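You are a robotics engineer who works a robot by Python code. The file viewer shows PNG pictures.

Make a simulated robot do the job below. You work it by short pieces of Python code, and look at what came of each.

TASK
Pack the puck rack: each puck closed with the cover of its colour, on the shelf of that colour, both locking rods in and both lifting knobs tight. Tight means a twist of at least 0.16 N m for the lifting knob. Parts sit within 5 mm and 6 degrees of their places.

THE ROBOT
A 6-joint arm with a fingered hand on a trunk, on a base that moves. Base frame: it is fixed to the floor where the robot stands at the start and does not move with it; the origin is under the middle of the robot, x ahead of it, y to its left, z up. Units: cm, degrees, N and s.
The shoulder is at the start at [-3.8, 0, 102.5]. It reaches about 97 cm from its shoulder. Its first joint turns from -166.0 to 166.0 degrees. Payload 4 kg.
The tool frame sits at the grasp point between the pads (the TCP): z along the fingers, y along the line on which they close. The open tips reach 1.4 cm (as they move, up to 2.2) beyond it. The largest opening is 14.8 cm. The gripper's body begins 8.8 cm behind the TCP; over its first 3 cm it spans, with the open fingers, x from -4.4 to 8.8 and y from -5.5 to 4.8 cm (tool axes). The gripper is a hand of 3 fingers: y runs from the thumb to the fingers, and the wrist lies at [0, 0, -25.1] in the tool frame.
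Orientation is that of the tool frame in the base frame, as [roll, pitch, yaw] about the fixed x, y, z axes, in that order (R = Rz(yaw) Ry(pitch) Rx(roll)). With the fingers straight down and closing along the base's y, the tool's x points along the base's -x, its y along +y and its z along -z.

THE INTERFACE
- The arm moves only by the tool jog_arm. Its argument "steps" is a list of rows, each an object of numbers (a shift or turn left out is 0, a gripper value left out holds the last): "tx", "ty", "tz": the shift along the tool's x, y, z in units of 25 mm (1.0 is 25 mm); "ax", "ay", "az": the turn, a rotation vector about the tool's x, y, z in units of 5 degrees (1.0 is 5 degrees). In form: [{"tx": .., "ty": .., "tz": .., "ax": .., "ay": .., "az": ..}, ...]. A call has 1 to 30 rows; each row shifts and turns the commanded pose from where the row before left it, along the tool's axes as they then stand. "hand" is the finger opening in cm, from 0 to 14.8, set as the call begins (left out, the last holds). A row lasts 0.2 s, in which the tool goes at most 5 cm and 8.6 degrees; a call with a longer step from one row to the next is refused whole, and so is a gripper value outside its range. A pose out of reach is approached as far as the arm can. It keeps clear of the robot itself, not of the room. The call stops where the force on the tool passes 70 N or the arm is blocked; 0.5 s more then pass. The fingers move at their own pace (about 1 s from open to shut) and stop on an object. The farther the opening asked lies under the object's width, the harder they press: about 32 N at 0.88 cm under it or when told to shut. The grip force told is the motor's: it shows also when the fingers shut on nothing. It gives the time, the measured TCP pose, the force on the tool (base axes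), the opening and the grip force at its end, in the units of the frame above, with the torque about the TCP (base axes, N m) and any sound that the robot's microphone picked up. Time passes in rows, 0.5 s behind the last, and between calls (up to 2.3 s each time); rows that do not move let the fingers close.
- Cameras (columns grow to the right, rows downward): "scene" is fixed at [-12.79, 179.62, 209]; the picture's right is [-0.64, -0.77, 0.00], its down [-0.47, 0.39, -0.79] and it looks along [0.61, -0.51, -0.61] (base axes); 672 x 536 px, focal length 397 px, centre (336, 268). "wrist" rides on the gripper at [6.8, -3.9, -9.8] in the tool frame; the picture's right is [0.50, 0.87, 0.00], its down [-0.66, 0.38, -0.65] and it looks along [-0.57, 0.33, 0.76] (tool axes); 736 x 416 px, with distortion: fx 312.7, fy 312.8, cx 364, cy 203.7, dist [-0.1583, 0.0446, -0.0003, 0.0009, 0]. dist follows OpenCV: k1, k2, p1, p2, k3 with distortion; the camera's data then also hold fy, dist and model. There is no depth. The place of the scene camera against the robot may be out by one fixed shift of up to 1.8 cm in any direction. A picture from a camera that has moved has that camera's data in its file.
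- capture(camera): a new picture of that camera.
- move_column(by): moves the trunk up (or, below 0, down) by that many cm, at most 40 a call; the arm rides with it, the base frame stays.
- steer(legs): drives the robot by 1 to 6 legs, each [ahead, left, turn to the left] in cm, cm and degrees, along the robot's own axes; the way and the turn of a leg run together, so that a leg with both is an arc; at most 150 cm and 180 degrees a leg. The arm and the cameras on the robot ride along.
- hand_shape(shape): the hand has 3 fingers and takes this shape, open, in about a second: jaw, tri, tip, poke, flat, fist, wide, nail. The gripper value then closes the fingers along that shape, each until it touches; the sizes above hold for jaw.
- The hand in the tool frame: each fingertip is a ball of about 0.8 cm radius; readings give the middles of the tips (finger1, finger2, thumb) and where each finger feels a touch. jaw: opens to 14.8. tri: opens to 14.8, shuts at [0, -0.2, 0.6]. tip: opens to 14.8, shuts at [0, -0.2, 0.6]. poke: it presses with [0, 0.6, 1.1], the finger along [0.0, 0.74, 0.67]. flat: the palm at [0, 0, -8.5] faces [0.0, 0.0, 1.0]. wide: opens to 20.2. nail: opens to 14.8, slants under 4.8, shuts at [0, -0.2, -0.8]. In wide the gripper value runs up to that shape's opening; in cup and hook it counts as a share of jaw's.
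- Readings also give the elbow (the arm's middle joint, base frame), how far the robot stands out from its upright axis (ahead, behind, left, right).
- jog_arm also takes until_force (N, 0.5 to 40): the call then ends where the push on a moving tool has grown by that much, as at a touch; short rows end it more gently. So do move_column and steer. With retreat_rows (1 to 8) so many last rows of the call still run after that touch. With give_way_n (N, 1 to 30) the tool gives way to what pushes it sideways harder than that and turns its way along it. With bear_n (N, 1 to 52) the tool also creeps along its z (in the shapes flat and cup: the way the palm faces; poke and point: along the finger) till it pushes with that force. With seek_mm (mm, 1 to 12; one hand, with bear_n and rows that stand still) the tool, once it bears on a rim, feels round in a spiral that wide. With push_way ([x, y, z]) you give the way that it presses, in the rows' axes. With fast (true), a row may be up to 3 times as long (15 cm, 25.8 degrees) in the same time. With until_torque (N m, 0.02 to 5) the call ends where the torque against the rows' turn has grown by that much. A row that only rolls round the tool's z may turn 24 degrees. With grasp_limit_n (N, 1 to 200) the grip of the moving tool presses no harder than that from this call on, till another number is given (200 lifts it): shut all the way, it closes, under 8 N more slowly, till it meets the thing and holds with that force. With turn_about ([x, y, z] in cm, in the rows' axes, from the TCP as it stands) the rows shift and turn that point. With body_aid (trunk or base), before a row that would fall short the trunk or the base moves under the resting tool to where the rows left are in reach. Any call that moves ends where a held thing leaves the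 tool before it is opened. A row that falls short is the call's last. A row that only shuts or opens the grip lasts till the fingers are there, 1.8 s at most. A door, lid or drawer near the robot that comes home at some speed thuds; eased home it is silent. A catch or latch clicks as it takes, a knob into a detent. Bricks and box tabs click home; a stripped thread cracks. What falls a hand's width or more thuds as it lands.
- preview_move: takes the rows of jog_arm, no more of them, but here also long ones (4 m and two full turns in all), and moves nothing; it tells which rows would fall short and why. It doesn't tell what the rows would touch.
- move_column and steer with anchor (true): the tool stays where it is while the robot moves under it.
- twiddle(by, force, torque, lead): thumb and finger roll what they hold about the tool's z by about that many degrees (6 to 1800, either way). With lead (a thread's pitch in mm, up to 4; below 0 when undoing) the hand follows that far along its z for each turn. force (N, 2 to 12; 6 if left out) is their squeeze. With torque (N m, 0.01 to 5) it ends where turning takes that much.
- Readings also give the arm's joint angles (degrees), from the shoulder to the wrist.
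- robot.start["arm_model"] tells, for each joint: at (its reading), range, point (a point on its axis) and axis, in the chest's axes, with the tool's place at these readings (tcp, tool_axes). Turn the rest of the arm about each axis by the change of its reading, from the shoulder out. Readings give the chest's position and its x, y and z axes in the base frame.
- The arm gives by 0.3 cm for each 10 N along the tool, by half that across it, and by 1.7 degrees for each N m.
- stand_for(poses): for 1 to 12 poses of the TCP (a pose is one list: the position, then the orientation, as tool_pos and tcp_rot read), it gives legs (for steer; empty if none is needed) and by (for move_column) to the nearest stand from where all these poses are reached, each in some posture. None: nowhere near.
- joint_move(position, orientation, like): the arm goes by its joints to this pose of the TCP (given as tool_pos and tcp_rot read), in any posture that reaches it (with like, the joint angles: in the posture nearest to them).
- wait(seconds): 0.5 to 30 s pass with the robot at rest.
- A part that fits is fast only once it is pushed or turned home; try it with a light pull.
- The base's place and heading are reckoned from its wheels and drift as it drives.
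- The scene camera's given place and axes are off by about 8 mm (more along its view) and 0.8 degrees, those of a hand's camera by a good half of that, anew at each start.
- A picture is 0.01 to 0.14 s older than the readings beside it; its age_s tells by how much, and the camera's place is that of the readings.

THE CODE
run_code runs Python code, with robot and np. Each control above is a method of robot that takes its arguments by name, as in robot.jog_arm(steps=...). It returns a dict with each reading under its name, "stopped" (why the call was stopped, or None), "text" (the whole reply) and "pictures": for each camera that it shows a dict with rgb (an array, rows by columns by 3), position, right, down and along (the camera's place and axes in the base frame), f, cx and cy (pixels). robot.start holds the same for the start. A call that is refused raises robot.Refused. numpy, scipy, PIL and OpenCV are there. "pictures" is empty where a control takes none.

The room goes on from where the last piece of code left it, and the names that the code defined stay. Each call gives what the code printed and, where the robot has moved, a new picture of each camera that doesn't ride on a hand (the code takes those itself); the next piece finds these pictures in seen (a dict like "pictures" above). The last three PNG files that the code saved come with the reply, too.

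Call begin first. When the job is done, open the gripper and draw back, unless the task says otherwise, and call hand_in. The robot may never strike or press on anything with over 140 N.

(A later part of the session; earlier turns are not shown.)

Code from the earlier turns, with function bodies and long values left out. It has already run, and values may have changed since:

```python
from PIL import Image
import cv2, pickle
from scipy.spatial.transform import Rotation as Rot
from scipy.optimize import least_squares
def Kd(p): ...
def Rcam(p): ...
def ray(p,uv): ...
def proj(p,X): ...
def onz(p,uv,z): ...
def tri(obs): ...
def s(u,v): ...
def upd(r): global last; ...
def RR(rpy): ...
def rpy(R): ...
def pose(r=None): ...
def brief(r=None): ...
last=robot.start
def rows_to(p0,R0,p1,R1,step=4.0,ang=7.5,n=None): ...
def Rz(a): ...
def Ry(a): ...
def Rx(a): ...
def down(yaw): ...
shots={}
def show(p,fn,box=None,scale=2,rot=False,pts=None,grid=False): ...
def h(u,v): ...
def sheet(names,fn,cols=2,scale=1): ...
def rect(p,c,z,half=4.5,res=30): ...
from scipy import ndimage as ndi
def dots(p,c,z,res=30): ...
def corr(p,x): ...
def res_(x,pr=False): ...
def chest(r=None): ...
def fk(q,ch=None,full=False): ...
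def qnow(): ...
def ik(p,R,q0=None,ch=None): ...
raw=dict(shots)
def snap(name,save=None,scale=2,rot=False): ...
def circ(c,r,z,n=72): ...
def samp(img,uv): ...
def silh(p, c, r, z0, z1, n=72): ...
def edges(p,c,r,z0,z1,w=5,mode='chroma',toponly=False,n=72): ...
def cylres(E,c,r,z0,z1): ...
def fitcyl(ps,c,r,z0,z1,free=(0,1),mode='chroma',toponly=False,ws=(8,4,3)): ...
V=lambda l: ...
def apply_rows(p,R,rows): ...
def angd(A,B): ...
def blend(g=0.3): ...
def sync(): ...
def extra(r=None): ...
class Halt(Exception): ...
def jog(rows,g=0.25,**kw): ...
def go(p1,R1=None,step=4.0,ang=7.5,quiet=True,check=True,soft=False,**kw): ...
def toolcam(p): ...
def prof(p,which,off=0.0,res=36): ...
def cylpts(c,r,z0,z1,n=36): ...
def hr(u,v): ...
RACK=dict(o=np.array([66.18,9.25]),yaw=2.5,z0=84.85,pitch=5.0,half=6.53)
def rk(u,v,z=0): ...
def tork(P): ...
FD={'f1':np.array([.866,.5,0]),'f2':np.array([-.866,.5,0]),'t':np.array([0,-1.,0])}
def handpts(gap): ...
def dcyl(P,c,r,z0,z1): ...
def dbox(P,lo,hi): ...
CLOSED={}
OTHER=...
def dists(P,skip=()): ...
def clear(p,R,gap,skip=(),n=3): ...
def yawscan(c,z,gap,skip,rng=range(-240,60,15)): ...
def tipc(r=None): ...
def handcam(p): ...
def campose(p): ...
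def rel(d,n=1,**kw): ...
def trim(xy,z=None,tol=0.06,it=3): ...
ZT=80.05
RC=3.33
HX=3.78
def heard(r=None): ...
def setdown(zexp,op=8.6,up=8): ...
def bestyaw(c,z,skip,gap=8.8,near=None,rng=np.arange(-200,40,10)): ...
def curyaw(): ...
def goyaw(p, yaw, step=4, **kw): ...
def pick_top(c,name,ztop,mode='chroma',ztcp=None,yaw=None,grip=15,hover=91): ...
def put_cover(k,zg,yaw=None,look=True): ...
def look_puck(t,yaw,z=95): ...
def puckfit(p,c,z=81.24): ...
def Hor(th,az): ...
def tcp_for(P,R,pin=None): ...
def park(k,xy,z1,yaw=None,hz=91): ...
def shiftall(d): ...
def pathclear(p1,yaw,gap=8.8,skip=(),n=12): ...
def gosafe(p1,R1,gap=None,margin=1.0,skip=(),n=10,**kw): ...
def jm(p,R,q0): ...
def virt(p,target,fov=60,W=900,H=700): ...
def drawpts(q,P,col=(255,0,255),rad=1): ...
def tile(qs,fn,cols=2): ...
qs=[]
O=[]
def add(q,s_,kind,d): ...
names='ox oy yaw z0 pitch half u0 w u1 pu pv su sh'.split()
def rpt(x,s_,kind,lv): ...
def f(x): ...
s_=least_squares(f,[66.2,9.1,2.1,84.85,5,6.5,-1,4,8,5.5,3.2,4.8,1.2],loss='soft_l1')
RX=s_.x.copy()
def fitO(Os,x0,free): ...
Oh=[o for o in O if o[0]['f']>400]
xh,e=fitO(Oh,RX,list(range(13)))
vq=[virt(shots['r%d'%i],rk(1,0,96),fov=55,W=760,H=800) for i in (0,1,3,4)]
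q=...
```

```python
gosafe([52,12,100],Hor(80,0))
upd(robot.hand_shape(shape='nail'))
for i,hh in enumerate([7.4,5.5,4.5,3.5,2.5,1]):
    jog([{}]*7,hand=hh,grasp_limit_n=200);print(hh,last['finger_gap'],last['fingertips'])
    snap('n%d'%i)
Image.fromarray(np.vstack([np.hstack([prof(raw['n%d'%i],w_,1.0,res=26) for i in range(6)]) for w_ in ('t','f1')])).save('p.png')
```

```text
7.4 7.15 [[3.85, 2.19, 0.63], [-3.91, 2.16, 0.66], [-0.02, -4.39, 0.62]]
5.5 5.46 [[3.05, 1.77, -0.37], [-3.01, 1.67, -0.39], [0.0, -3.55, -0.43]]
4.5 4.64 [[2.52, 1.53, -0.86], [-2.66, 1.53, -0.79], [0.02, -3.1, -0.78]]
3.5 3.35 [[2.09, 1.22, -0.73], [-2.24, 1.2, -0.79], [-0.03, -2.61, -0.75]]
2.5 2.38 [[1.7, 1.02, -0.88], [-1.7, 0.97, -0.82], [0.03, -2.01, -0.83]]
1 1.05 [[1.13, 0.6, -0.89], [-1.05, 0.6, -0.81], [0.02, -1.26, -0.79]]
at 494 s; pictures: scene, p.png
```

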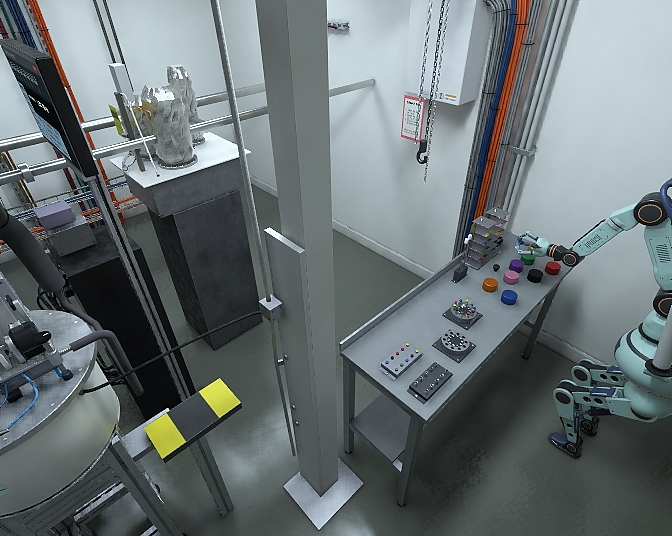

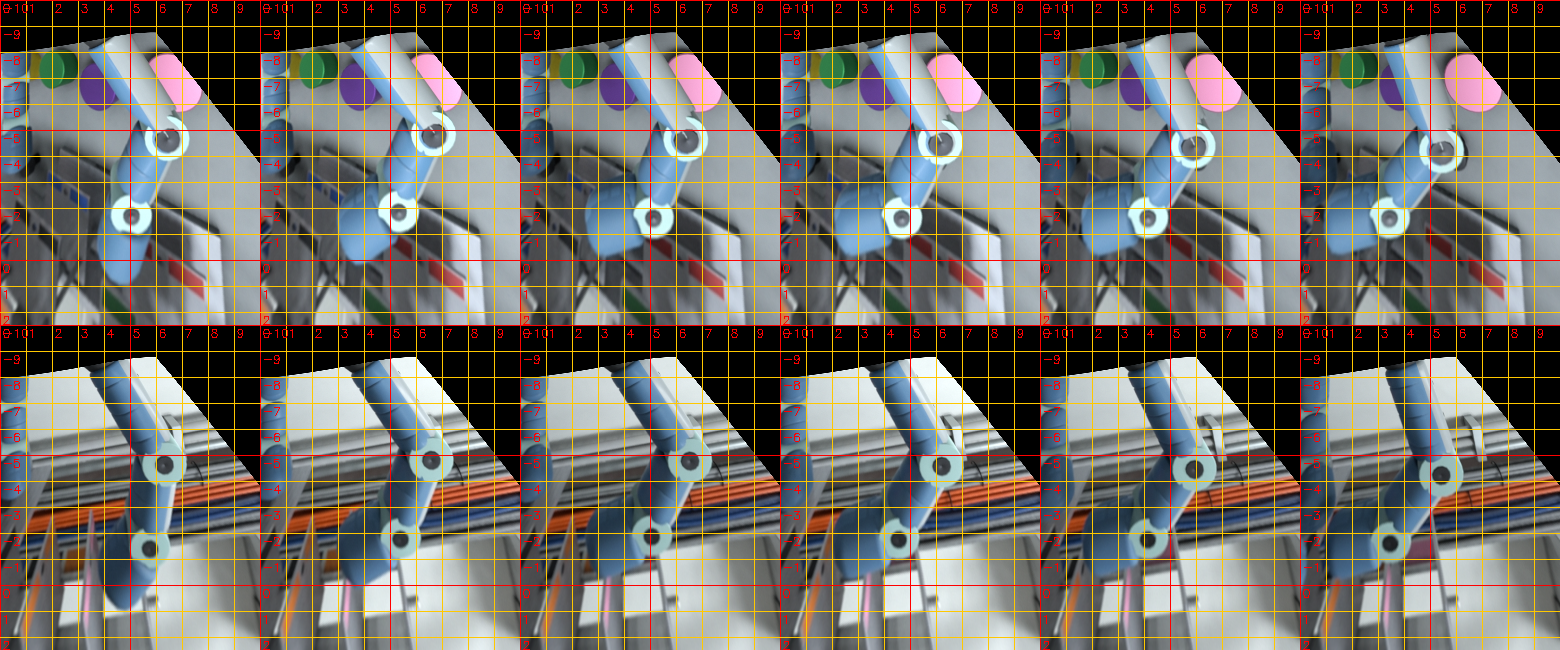

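```python
upd(robot.hand_shape(shape='jaw'));jog([{}]*4,hand=9.4)
TH=82;HP=2.2
k='blue';c=CLOSED[k];az=20;R=Hor(TH,az)
print(ik(tcp_for(np.r_[c,ZT+HP],R),R))
gosafe(tcp_for(np.r_[c,ZT+12],R),R)
gosafe(tcp_for(np.r_[c,ZT+6.5],R),R,step=2)
p=snap('g0');x,n,e=fitcyl([p],c,RC,ZT,ZT+HX);print(c,x,n,e)
x2,n,e=fitcyl([p],c,RC,ZT,ZT+HX,free=(0,1,3,4));print(x2,n,e)
q=virt(p,np.r_[c,83],fov=70);drawpts(q,cylpts(x[:2],*x[2:]));tile([q],'a.png',1)
print(clear(tcp_for(np.r_[c,ZT+HP],R),R,9.4))
```

```text
(array([-23.  ,  41.75, 136.4 ,   2.28, -90.26,  56.09]), np.float64(1.620713258589183e-12))
[41.31 29.95] [41.7  30.18  3.33 80.05 83.83] 55 0.2776069741543496
[41.67 30.2   3.33 79.28 83.86] 49 0.20020638906807953
[(0.5, 'table', 'f2'), (0.56, 'Xblue', 'f2'), (5.64, 'Xorange', 'f2')]
at 500 s; pictures: scene, a.png
```

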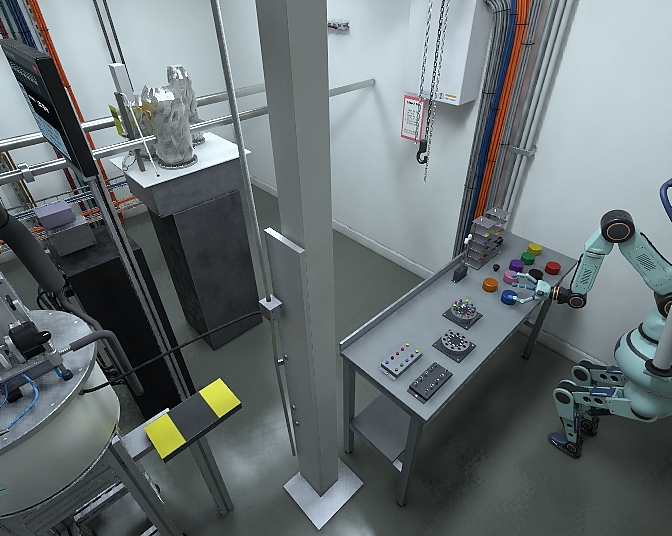

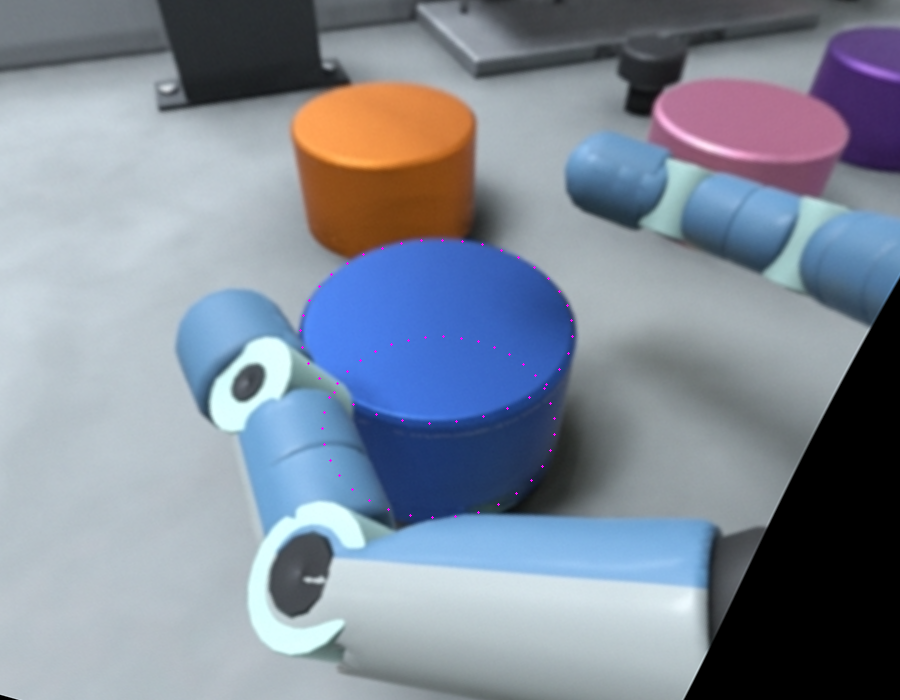

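```python
c=x[:2].copy();CLOSED[k]=c
fw=Rz(az)@[1,0,0]
P=np.r_[c,ZT+HP]-0.3*fw
go(tcp_for(P+[0,0,2],R),R,step=1,until_force=4)
go(tcp_for(P,R),R,step=0.5,until_force=3,quiet=False)
def tipsw():
    p,R_=pose();return np.array(last['fingertips'])@R_.T+p
print(tipsw())
p=snap('g0');q0=virt(p,np.r_[c,83],fov=80,W=760,H=600)
r=jog([{}]*8,hand=3,grasp_limit_n=12);print(r['text']);print(tipsw())
p=snap('g1');q1=virt(p,np.r_[c,83],fov=80,W=760,H=600);tile([q0,q1],'a.png')
```

```text
t 502.6 pos [41.2, 30.06, 84.63] rot [106.1, -59.0, 96.3] F [0.3, -0.5, -0.1] T [0.01, 0.02, -0.03] gap 9.34 grip 0.1 stop None
[[42.47 30.61 89.92]
 [43.04 25.74 81.83]
 [39.73 34.56 81.86]]
t: 505.1
tool_pos: [41.18, 30.03, 84.63]
tcp_rot: [106.1, -59.0, 96.3]
wrist_force: [-0.8, -0.6, -0.2]
mean force: [0.02, 0.06, -0.23]
torque: [-0.04, -0.01, -0.03]
finger_gap: 5.86
grip_force: 12.4
shape: jaw
fingertips: [[0.53, 0.34, -0.1], [-3.38, 2.33, 0.62], [-0.04, -4.51, 0.6]]
touch: [-, [-3.11, 1.89, 0.69], [-0.25, -4.02, 0.6]]
joint angles: [-23.0, 41.2, 0.0, 136.1, 2.1, -89.2, 55.9]
elbow: [19.49, 19.28, 122.78]
joints allow a turn about the tool's z of: [110.0, -220.0]
trunk travel left (down, up): [-17.5, 14.2]
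robot x, y, heading: [-6.72, 9.19, -0.8]
stands out: [50.4, 31.3, 34.3, 26.0]
chest position: [-13.29, 9.09, 103.09]
chest axes: [[0.9821, -0.0158, -0.1875], [0.0161, 0.9999, 0.0], [0.1875, -0.003, 0.9823]]
[[41.18 30.   85.27]
 [42.8  26.68 82.8 ]
 [40.09 33.77 82.28]]
at 505 s; pictures: scene, a.png
```

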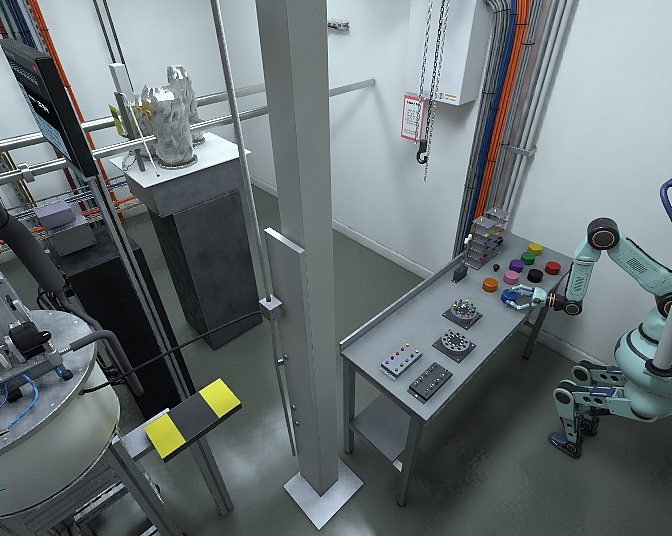

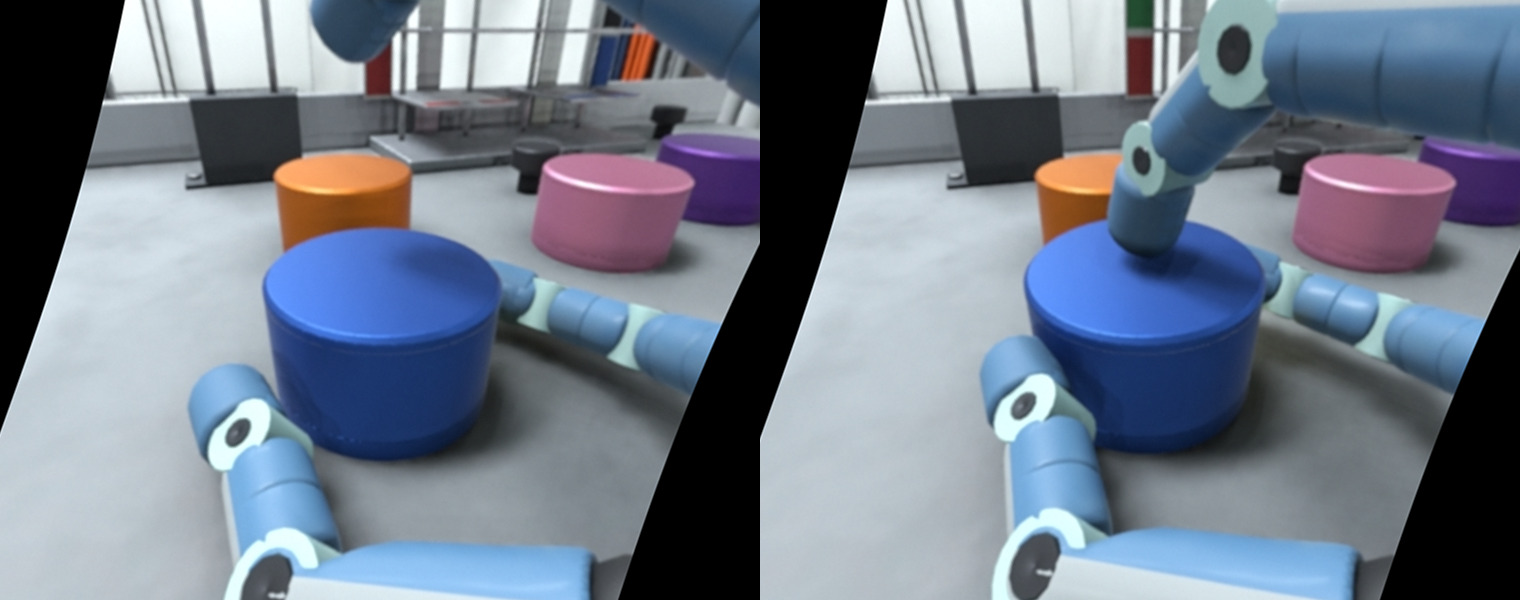

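```python
def st(): print('gap',last['finger_gap'],'grip',last['grip_force'],last['fingertips'],last.get('touch'),last.get('mean force'))
jog([{}]*6,hand=9.4);st()
for hh in (7.2,6.6,6.0,5.5,5.0,4.5):
    jog([{}]*7,hand=hh,grasp_limit_n=15);print(hh,end=' ');st()
p=snap('g1');q1=virt(p,np.r_[c,83],fov=80,W=760,H=600);tile([q0,q1],'a.png')
```

```text
gap 9.47 grip 0.0 [[4.69, 2.66, 0.61], [-4.8, 2.82, 0.6], [0.07, -5.47, 0.69]] None [0.0, 0.1, -0.41]
7.2 gap 7.19 grip 0.4 [[3.5, 1.95, 0.61], [-3.9, 2.27, 0.58], [0.02, -4.49, 0.7]] [None, [-3.68, 1.65, 0.62], [-0.31, -3.96, 0.63]] [0.08, 0.1, -0.01]
6.6 gap 6.75 grip 2.5 [[2.76, 1.6, 0.53], [-3.81, 2.33, 0.58], [0.01, -4.36, 0.68]] [None, [-3.49, 1.76, 0.67], [-0.31, -3.94, 0.62]] [0.12, -0.05, 0.09]
6.0 gap 6.28 grip 10.4 [[1.75, 1.0, 0.13], [-3.57, 2.33, 0.6], [0.01, -4.35, 0.59]] [None, [-3.43, 1.94, 0.64], [-0.17, -3.85, 0.66]] [0.05, 0.04, -0.2]
5.5 gap 6.19 grip 15.1 [[1.39, 0.8, -0.02], [-3.7, 2.24, 0.63], [0.01, -4.35, 0.59]] [None, [-3.36, 1.88, 0.55], [-0.22, -3.87, 0.62]] [0.09, 0.18, 0.02]
5.0 gap 6.21 grip 14.4 [[1.39, 0.8, -0.02], [-3.7, 2.24, 0.63], [0.01, -4.35, 0.59]] [None, [-3.43, 1.82, 0.58], [-0.15, -3.88, 0.58]] [-0.29, 0.08, -0.01]
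4.5 gap 6.21 grip 14.6 [[1.39, 0.8, -0.02], [-3.7, 2.24, 0.63], [0.01, -4.35, 0.59]] [None, [-3.51, 1.78, 0.59], [-0.23, -3.93, 0.63]] [-0.09, 0.24, -0.08]
at 519 s; pictures: scene, a.png
```

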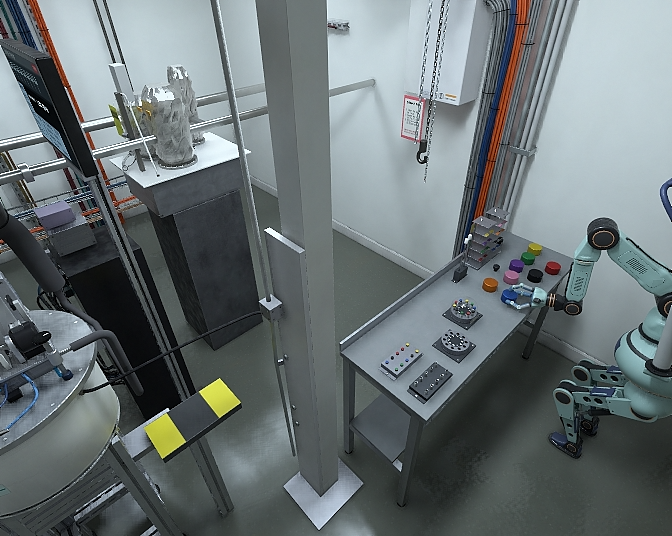

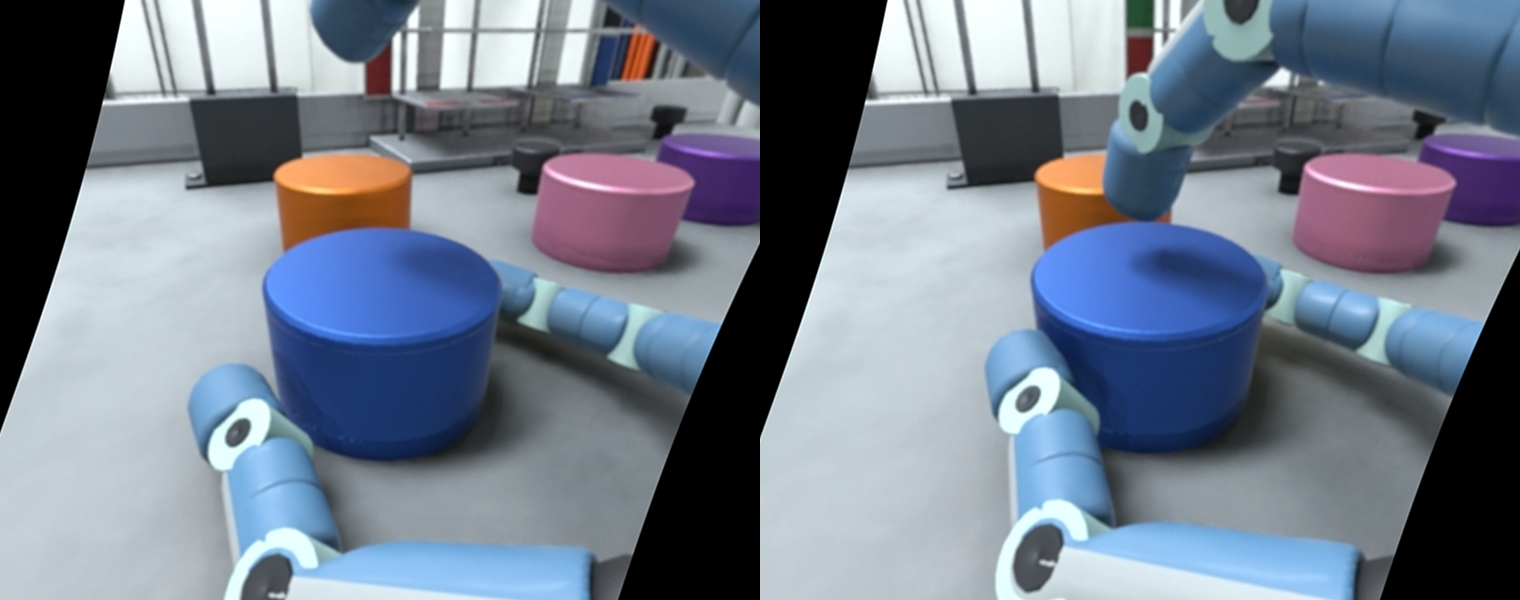

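```python
Image.fromarray(np.hstack([prof(raw['g1'],w_,1.0,res=60) for w_ in ('t','f1')])).save('p.png')
print(tipsw())
x0_,n,e=fitcyl([shots['g1']],c,RC,ZT,ZT+HX);print(x0_,n,e)
rel([0,0,1.5],n=4);r=upd(robot.wait(seconds=1.5));brief();st()
p=snap('g2');dz=pose()[0][2]-raw['g1']['tcp'][0][2]
x1_,n,e=fitcyl([p],c,RC,ZT+dz,ZT+HX+dz);print(dz,x1_,n,e)
Image.fromarray(np.hstack([raw['g1']['rgb'][40:330,200:540],raw['g2']['rgb'][40:330,200:540]])).resize((1360,580),Image.BICUBIC).save('a.png')
```

```text
[[41.38 30.1  86.22]
 [42.79 26.59 82.48]
 [40.14 33.67 82.4 ]]
[41.65 29.89  3.33 80.05 83.83] 26 0.25493698618216215
t 521.8 pos [41.25, 30.04, 86.19] rot [106.1, -59.0, 96.3] F [0.0, -0.1, -1.4] T [-0.02, 0.02, 0.03] gap 6.21 grip 15.2 stop None
gap 6.21 grip 15.2 [[1.39, 0.8, -0.02], [-3.7, 2.24, 0.63], [0.01, -4.35, 0.59]] [None, [-3.54, 1.83, 0.71], [-0.25, -3.94, 0.65]] [0.02, 0.0, -1.31]
1.5600000000000023 [41.5  29.94  3.33 81.61 85.39] 29 0.23995739906705588
at 522 s; pictures: scene, p.png, a.png
```

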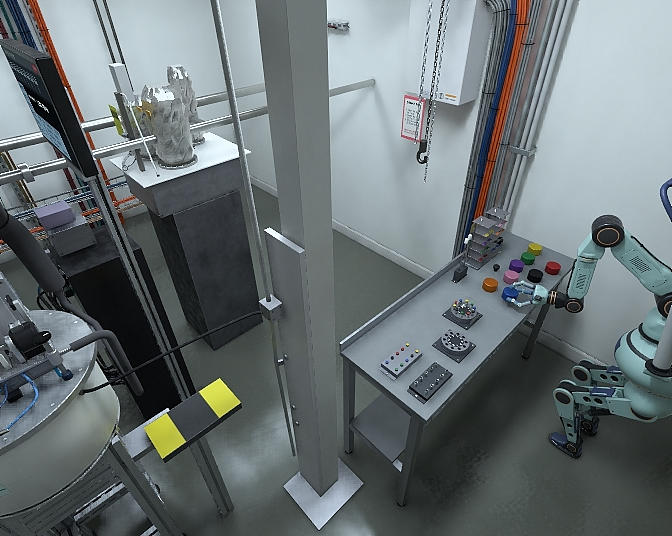

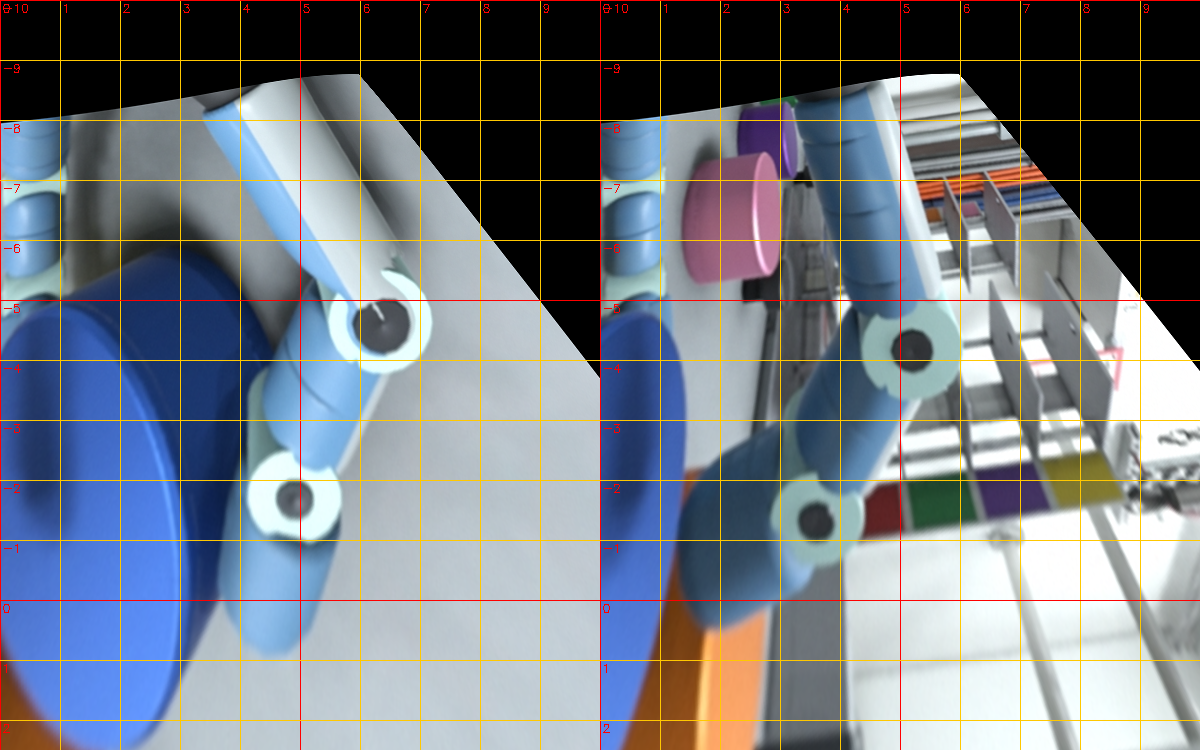

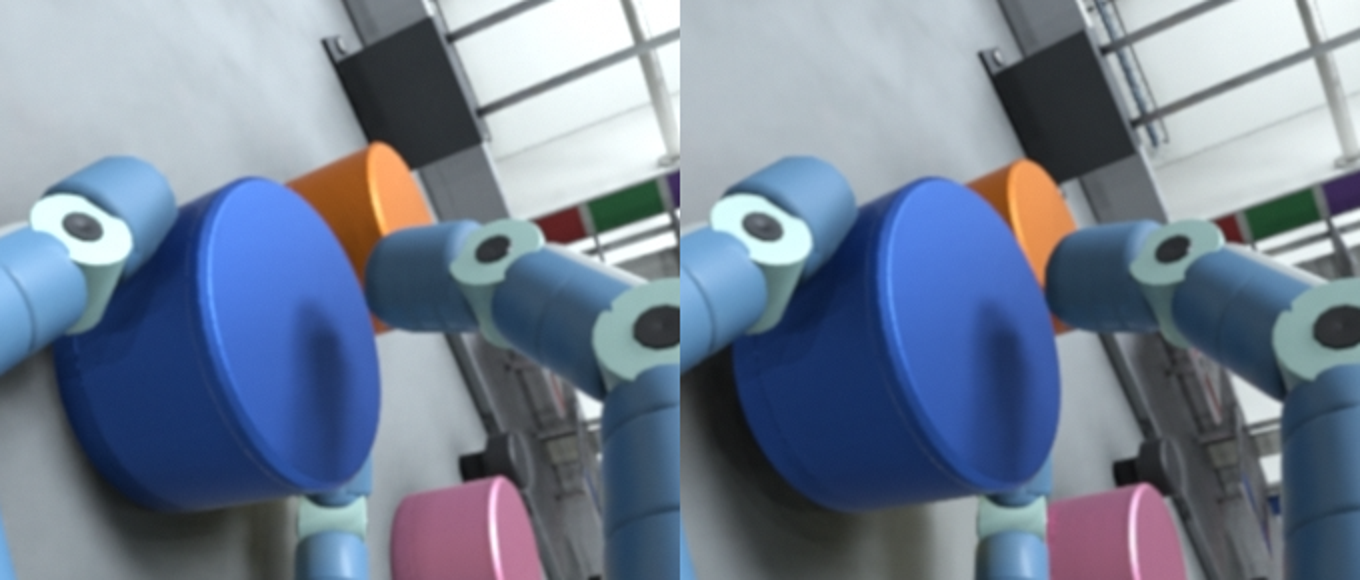

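```python
rel([0,0,-1.2],n=3)
for i in range(6):
    r=rel([0,0,-0.15],until_force=2)
    if r['stopped'] or r['wrist_force'][2]>1: break
brief()
jog([{}]*6,hand=9.0);st()
p=snap('g0');x,n,e=fitcyl([p],c,RC,ZT,ZT+HX);print(x,n,e);c=x[:2].copy();CLOSED[k]=c
TH=84;HP=2.1;OFF=1.6;R=Hor(TH,az);PIN=-2.03*FD['f1']+np.array([0,0,0.6])
P=np.r_[c,ZT+HP]-OFF*fw
print(clear(tcp_for(P,R),R,9.0),clear(tcp_for(P,R),R,8.2))
go(tcp_for(P+[0,0,.5],R),R,step=0.6,until_force=3)
jog([{}]*4,hand=8.2)
go(tcp_for(P,R),R,step=0.3,until_force=3,quiet=False);print(tipsw())
for hh in (7.0,6.4,5.9,5.4):
    jog([{}]*7,hand=hh,grasp_limit_n=15);print(hh,end=' ');st()
print(tipsw())
p=snap('g1');x,n,e=fitcyl([p],c,RC,ZT,ZT+HX);print(x,n,e)
rel([0,0,1.5],n=4);r=upd(robot.wait(seconds=3));brief();st()
p=snap('g2')
Image.fromarray(np.hstack([raw['g1']['rgb'][20:310,200:540],raw['g2']['rgb'][20:310,200:540]])).resize((1360,580),Image.BICUBIC).save('a.png')
Image.fromarray(np.hstack([prof(raw['g1'],w_,1.0,res=60) for w_ in ('t','f1')])).save('p.png')
```

```text
t 525.3 pos [41.16, 30.03, 84.47] rot [106.1, -59.0, 96.4] F [0.2, 0.0, 0.7] T [0.05, 0.0, 0.01] gap 6.21 grip 15.4 stop stopped in row 1: the force on the tool changed by as much as was asked; the commanded pose now lies on the row's line, as far along as the tool got
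gap 9.1 grip 0.1 [[4.47, 2.59, 0.57], [-4.55, 2.69, 0.65], [0.01, -5.27, 0.61]] None [-0.01, 0.05, 0.4]
[41.59 29.87  3.33 80.05 83.83] 65 1.7964085324459123
[(0.19, 'table', 'f2'), (0.68, 'Xblue', 'f2'), (6.99, 'Xorange', 'f2')] [(0.32, 'table', 'f2'), (0.35, 'Xblue', 'f2'), (6.97, 'Xorange', 'f2')]
t 530.5 pos [39.78, 29.34, 84.23] rot [101.4, -59.5, 100.1] F [-0.3, 0.2, -0.2] T [0.03, 0.04, 0.0] gap 8.2 grip 0.0 stop None
[[40.8  29.62 88.98]
 [41.59 25.49 81.68]
 [38.76 33.42 81.7 ]]
7.0 gap 6.66 grip 0.5 [[3.37, 1.97, 0.65], [-3.7, 2.12, 0.53], [-0.01, -4.21, 0.64]] [None, [-3.29, 1.61, 0.88], [-0.38, -3.62, 0.88]] [-0.04, 0.04, 0.1]
6.4 gap 6.43 grip 1.8 [[3.25, 1.87, 0.51], [-3.57, 2.13, 0.61], [0.05, -4.08, 0.53]] [None, [-3.25, 1.6, 0.95], [-0.3, -3.62, 0.82]] [0.02, -0.1, -0.2]
5.9 gap 5.92 grip 3.2 [[2.72, 1.55, 0.47], [-3.5, 2.12, 0.61], [0.0, -3.94, 0.61]] [None, [-3.21, 1.71, 0.83], [-0.25, -3.51, 0.78]] [0.19, -0.07, -0.08]
5.4 gap 5.79 grip 9.1 [[2.26, 1.33, 0.43], [-3.5, 2.12, 0.61], [0.0, -3.94, 0.61]] [None, [-3.25, 1.64, 0.75], [-0.17, -3.38, 0.81]] [-0.05, -0.26, -0.05]
[[40.43 29.55 86.79]
 [41.37 26.11 82.2 ]
 [39.   32.69 82.2 ]]
[42.69 29.69  3.33 80.05 83.83] 42 0.2448806714303604
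t 543.3 pos [39.75, 29.19, 85.87] rot [101.5, -59.5, 100.0] F [0.2, 0.2, -1.5] T [0.03, 0.05, -0.02] gap 5.64 grip 9.2 stop None
gap 5.64 grip 9.2 [[2.04, 1.15, 0.23], [-3.39, 2.04, 0.65], [0.09, -3.85, 0.59]] [None, [-3.27, 1.63, 1.06], [-0.17, -3.39, 0.84]] [0.08, -0.1, -1.49]
at 543 s; pictures: scene, a.png, p.png
```

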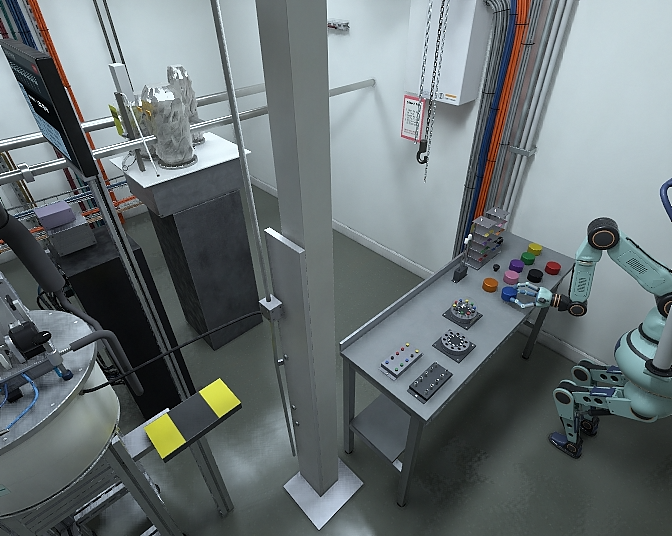

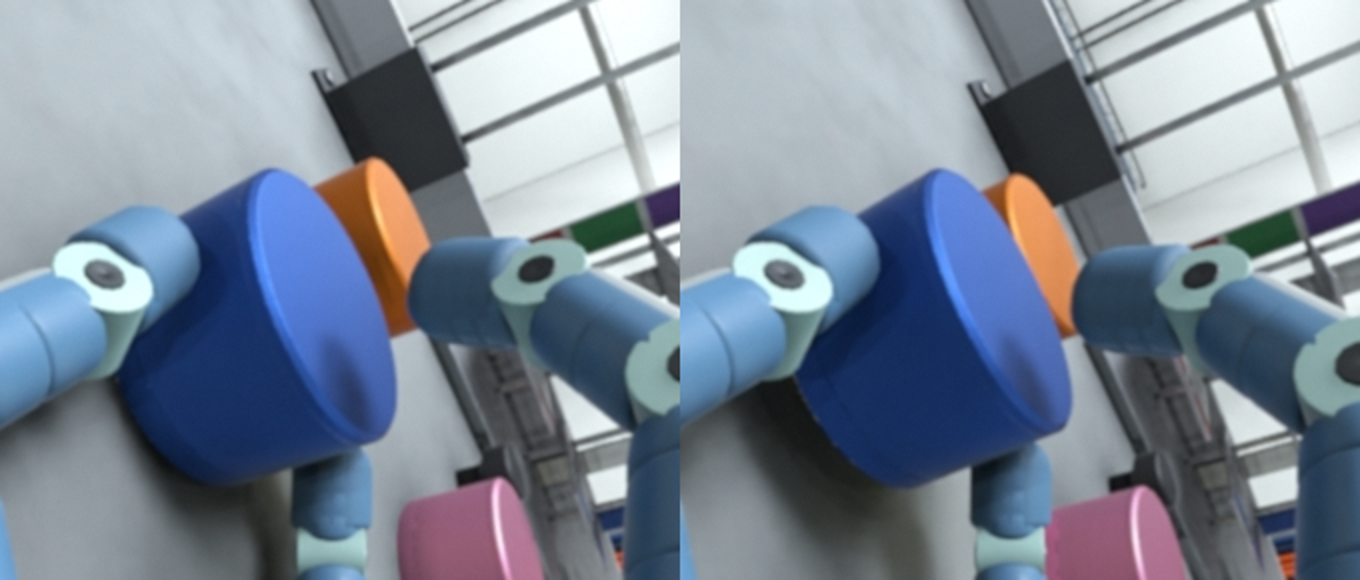

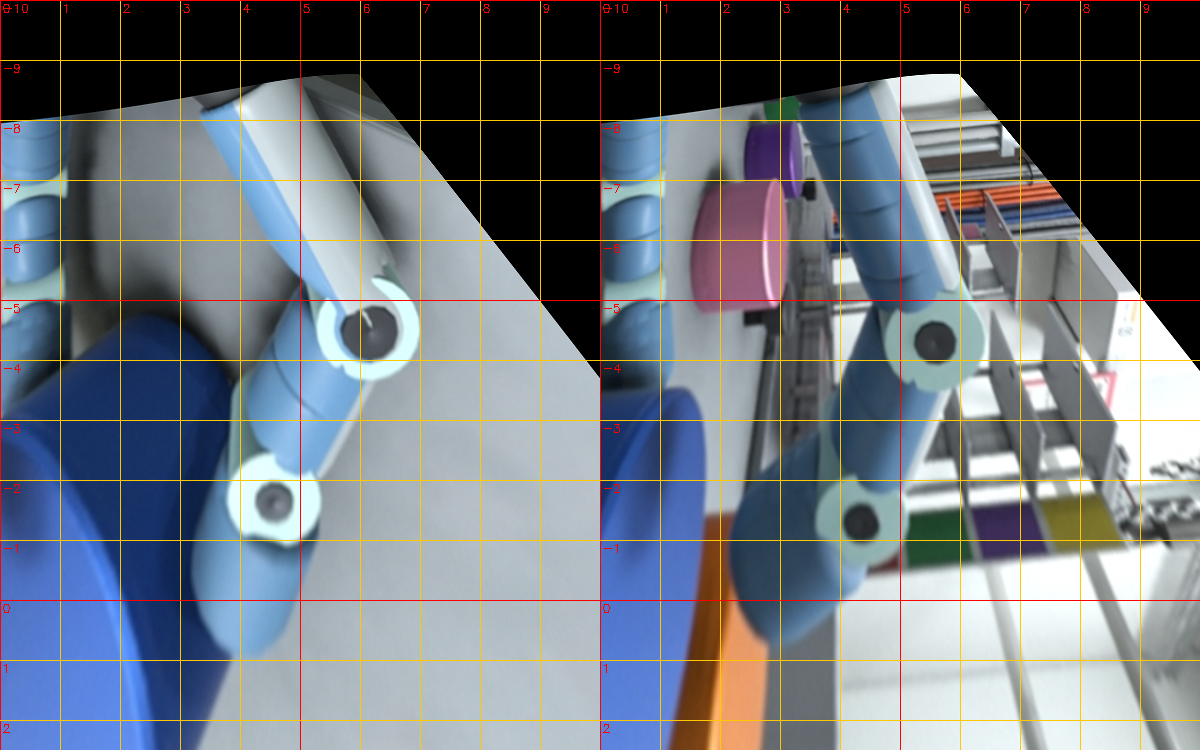

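```python
rel([0,0,-1.0],n=3)
for i in range(8):
    r=rel([0,0,-0.15]);
    if r['wrist_force'][2]>1 or pose()[0][2]<84.25: break
brief()
jog([{}]*6,hand=8.6);st();print(heard())
rel(-1.0*fw+[0,0,1.0],n=2);rel([0,0,4],n=3)
jog([{}]*4,hand=10)
def fingermask(p):
    t_,R_=p['tcp'];T=np.array(p['tips']);gs={k_:2*(np.hypot(*T[i,:2])-.8) for i,k_ in enumerate(('f1','f2','t'))}
    P,Rr,L=handpts(gs);m=np.isin(L,['f1','f2','t']);P=P[m]@R_.T+t_;Rr=Rr[m]
    M=np.zeros((416,736),np.uint8)
    cc=(P-p['position'])@Rcam(p)
    for (u,v),c_,r_ in zip(proj(p,P),cc,Rr):
        if c_[2]>1 and np.hypot(c_[0],c_[1])<1.6*c_[2]: cv2.circle(M,(int(u),int(v)),int(312*r_/np.linalg.norm(c_)*1.15+4),1,-1)
    return M
def fit_top(p,c,ztop,k,free=(0,1),ws=(12,7,4,3)):
    M=fingermask(p);x=np.array([c[0],c[1],3.31,ztop-HX,ztop-0.03]);free=list(free)
    for w_ in ws:
        E=edges(p,x[:2],*x[2:],w=w_,mode='dark' if k=='black' else 'chroma',toponly=True,n=120)
        ok=M[np.clip(E['uv'][:,1].round().astype(int),0,415),np.clip(E['uv'][:,0].round().astype(int),0,735)]==0
        for kk in('a','which','uv','N'): E[kk]=E[kk][ok]
        if ok.sum()<8: return x,0,9
        def f(y):
            z=x.copy();z[free]=y;return cylres(E,z[:2],*z[2:])
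        s_=least_squares(f,x[free],loss='cauchy',f_scale=0.7);x[free]=s_.x
    return x,int(ok.sum()),float(np.median(np.abs(s_.fun)))
p=snap('g0');x,n,e=fit_top(p,c+0.6*fw[:2],ZT+HX,'blue');print(x,n,e)
x2,n,e=fit_top(p,x[:2],ZT+HX,'blue',free=(0,1,4));print(x2,n,e)
q=virt(p,np.r_[c,83],fov=70);drawpts(q,cylpts(x[:2],*x[2:]));tile([q],'a.png',1)
CLOSED['blue']=x[:2]
```

```text
t 546.3 pos [39.7, 29.15, 84.22] rot [101.4, -59.5, 100.0] F [-0.7, -0.7, -0.7] T [0.01, -0.03, 0.01] gap 5.64 grip 9.4 stop None
gap 8.64 grip 0.1 [[4.43, 2.46, 0.67], [-4.47, 2.53, 0.51], [0.01, -5.11, 0.63]] None [-0.03, -0.03, -0.1]
[]
[42.55 29.75  3.31 80.05 83.8 ] 62 0.26295818191042164
[42.09 29.84  3.31 80.05 84.05] 63 0.23779484864049716
at 552 s; pictures: scene, a.png
```

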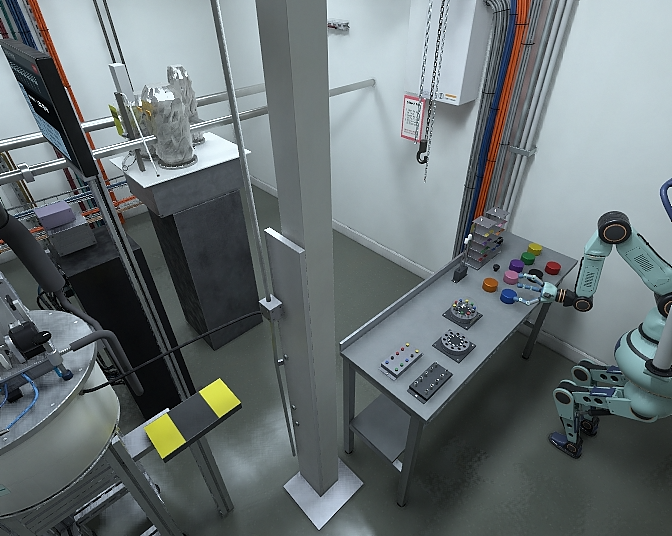

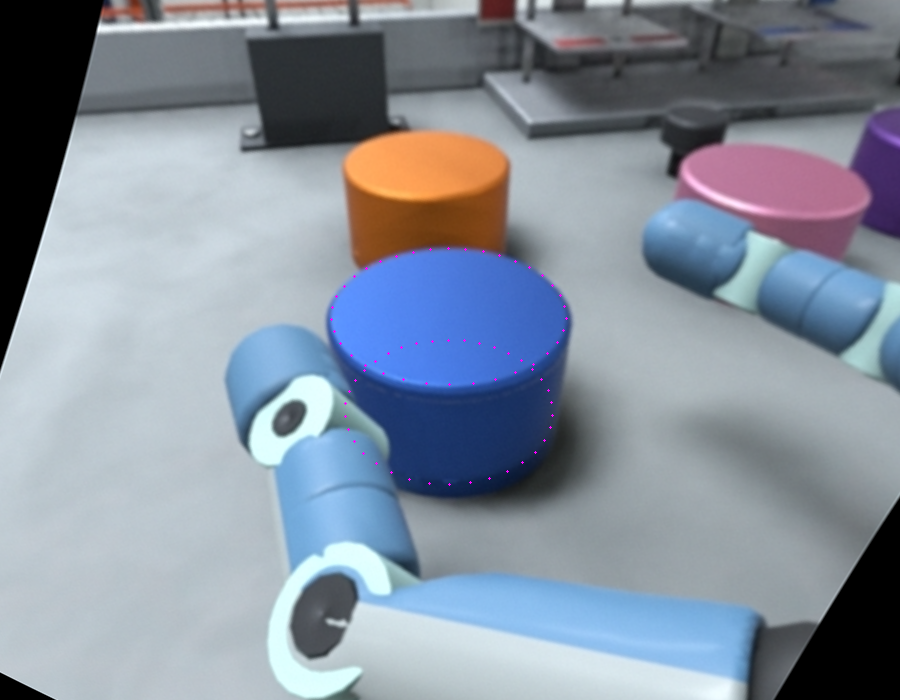

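```python
def puckpts(x,H=None,n=90,r=3.35):
    # x: centre x,y, z of the foot, tilt about x and y (deg)
    H=H or HX
    P=np.r_[circ((0,0),r,0.03,n),circ((0,0),r,H-0.22,n),circ((0,0),r-0.065,H-0.065,n),circ((0,0),r-0.22,H,n)]-[0,0,H/2]
    return P@Rot.from_rotvec(np.radians([x[3],x[4],0])).as_matrix().T+[x[0],x[1],x[2]+H/2]
def sil_edges(p,uvm,w_,k,M,n=90):
    hull=cv2.convexHull(uvm.astype(np.float32)).reshape(-1,2).astype(float);hull=np.r_[hull,hull[:1]]
    sl=np.r_[0,np.cumsum(np.linalg.norm(np.diff(hull,axis=0),axis=1))];tt=np.linspace(0,sl[-1],n,endpoint=False)
    I=lambda t:np.c_[np.interp(t%sl[-1],sl,hull[:,0]),np.interp(t%sl[-1],sl,hull[:,1])]
    uv=I(tt);tg=I(tt+2)-I(tt-2);N=np.c_[tg[:,1],-tg[:,0]];N/=np.linalg.norm(N,axis=1)[:,None];N*=np.sign(((uv-hull.mean(0))*N).sum(1))[:,None]
    ts=np.arange(-w_,w_+.01,.25);Sx=samp(p['rgb'],uv[:,None]+ts[None,:,None]*N[:,None])
    g=np.linalg.norm(ndi.gaussian_filter1d(Sx,3,axis=1,order=1),axis=2)
    if k!='black':
        f=(Sx.max(-1)-Sx.min(-1))/(Sx.max(-1)+20);gc=np.abs(ndi.gaussian_filter1d(f,4,axis=1,order=1));g=g*np.sqrt(gc/(gc.max(1,keepdims=True)+1e-9))
    j=g.argmax(1);e=uv+ts[j][:,None]*N
    ok=(j>2)&(j<len(ts)-3)&(g.max(1)>1.2)&(e[:,0]>w_)&(e[:,0]<735-w_)&(e[:,1]>w_)&(e[:,1]<415-w_)
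    if M is not None: ok&=M[np.clip(e[:,1].round().astype(int),0,415),np.clip(e[:,0].round().astype(int),0,735)]==0
    return e[ok],N[ok],uv[ok]
def fit_puck(ps,c,zb,k,free=(0,1,2),ws=(10,6,4,3),zs=0.15,masks=None):
    x=np.array([c[0],c[1],zb,0,0],float);free=list(free);Ms=[fingermask(p) for p in ps]
    if masks is not None: Ms=[np.maximum(a,b) for a,b in zip(Ms,masks)]
    for w_ in ws:
        Es=[sil_edges(p,proj(p,puckpts(x)),w_,k,M) for p,M in zip(ps,Ms)]
        def f(y):
            z=x.copy();z[free]=y;P=puckpts(z)
            return np.concatenate([(proj(p,P)@N.T).max(0)-(e*N).sum(1) for p,(e,N,_) in zip(ps,Es)]+[[(z[2]-zb)/zs*0.5]])
        s_=least_squares(f,x[free],loss='cauchy',f_scale=0.7);x[free]=s_.x
    return x,len(s_.fun)-1,round(float(np.median(np.abs(s_.fun))),2)
p=shots['g0'];x,n,e=fit_puck([p],CLOSED['blue'],ZT,'blue');print('blue',x,n,e)
q=virt(p,np.r_[c,83],fov=50);drawpts(q,puckpts(x,n=30));tile([q],'a.png',1)
CLOSED['blue']=x[:2]
for k,l in dict(pink=['ref2','r1','r2'],yellow=['ref2','r0','r3'],red=['ref2','r4'],orange=['ref2','r2','r0','r3'],green=['ref2','r2'],purple=['ref2','r1','r2','r4'],black=['ref2','r2']).items():
    x,n,e=fit_puck([shots[i] for i in l],CLOSED[k],ZT,k,free=(0,1));print(k,CLOSED[k],x,n,e);CLOSED[k]=x[:2]
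for k in('orange','pink'): print(k,fit_puck([p],CLOSED[k],ZT,k))
```

```text
blue [41.69 29.95 80.57  0.    0.  ] 64 0.39
pink [48.49 15.89] [48.49 16.09 80.05  0.    0.  ] 216 0.75
yellow [ 52.76 -15.55] [ 52.44 -15.51  80.05   0.     0.  ] 122 0.55
red [38.39 -6.54] [38.2  -6.63 80.05  0.    0.  ] 90 0.47
orange [52.11 28.82] [52.25 29.02 80.05  0.    0.  ] 225 0.5
green [50.92 -5.1 ] [50.92 -5.05 80.05  0.    0.  ] 137 0.51
purple [51.54  5.3 ] [51.43  5.4  80.05  0.    0.  ] 339 1.0
black [41.23  5.89] [41.17  5.92 80.05  0.    0.  ] 152 0.69
orange (array([52.57, 28.83, 80.33,  0.  ,  0.  ]), 68, 0.24)
pink (array([48.06, 16.41, 80.57,  0.  ,  0.  ]), 44, 0.29)
at 552 s; pictures: a.png
```

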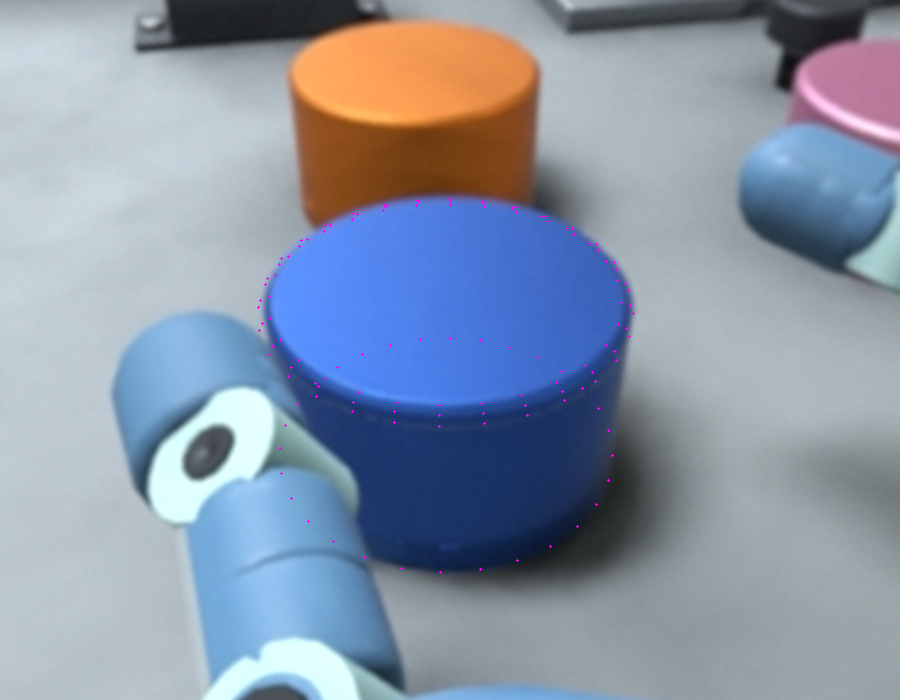

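```python
R=Hor(84,10)
for i,P in enumerate([(42,24,ZT+8),(44,18,ZT+9)]):
    gosafe(tcp_for(P,R),R,margin=1.5);snap('k%d'%i)
def fit_dims(ps,c,k,x0=(ZT,3.85,3.35),free=(0,1,2,3,4)):
    x=np.r_[c[:2],x0];Ms=[fingermask(p) for p in ps];free=list(free)
    PP=lambda z:puckpts([z[0],z[1],z[2],0,0],H=z[3],r=z[4])
    for w_ in (8,5,3,3):
        Es=[sil_edges(p,proj(p,PP(x)),w_,k,M) for p,M in zip(ps,Ms)]
        def f(y):
            z=x.copy();z[free]=y;P=PP(z)
            return np.concatenate([(proj(p,P)@N.T).max(0)-(e*N).sum(1) for p,(e,N,_) in zip(ps,Es)])
        s_=least_squares(f,x[free],loss='cauchy',f_scale=0.7);x[free]=s_.x
    return x,len(s_.fun),round(float(np.median(np.abs(s_.fun))),2)
for k,l in [('orange',['g0','k0','ref2','r2','r0']),('pink',['k0','k1','ref2','r1']),('purple',['k0','k1','ref2','r1','r2','r4']),('orange',['g0','k0']),('pink',['k0','k1']),('purple',['k0','k1'])]:
    print(k,l,fit_dims([shots[i] for i in l],CLOSED[k],k),fit_dims([shots[i] for i in l],CLOSED[k],k,free=(0,1,2,3)))
qs_=[]
for nm in('k0','k1'):
    q=virt(shots[nm],np.r_[CLOSED['pink'],82],fov=60,W=760,H=600)
    for k in CLOSED: drawpts(q,puckpts(np.r_[CLOSED[k],ZT,0,0],n=24))
    qs_.append(q)
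tile(qs_,'a.png')
```

```text
orange ['g0', 'k0', 'ref2', 'r2', 'r0'] (array([52.15, 28.8 , 80.09,  4.14,  3.28]), 318, 0.28) (array([52.15, 28.79, 80.2 ,  3.97,  3.35]), 316, 0.51)
pink ['k0', 'k1', 'ref2', 'r1'] (array([48.48, 16.06, 80.06,  4.13,  3.26]), 314, 0.55) (array([48.51, 16.08, 80.16,  3.98,  3.35]), 314, 0.75)
purple ['k0', 'k1', 'ref2', 'r1', 'r2', 'r4'] (array([51.42,  5.39, 80.16,  3.97,  3.33]), 466, 0.51) (array([51.42,  5.4 , 80.18,  3.94,  3.35]), 467, 0.5)
orange ['g0', 'k0'] (array([52.65, 28.79, 79.81,  4.19,  3.37]), 137, 0.28) (array([52.57, 28.79, 79.86,  4.18,  3.35]), 137, 0.27)
pink ['k0', 'k1'] (array([48.32, 16.2 , 80.29,  4.09,  3.26]), 162, 0.52) (array([48.58, 16.07, 80.09,  4.04,  3.35]), 159, 0.49)
purple ['k0', 'k1'] (array([51.61,  5.32, 80.06,  3.98,  3.36]), 127, 0.25) (array([51.55,  5.38, 80.1 ,  3.96,  3.35]), 127, 0.26)
at 554 s; pictures: scene, a.png
```

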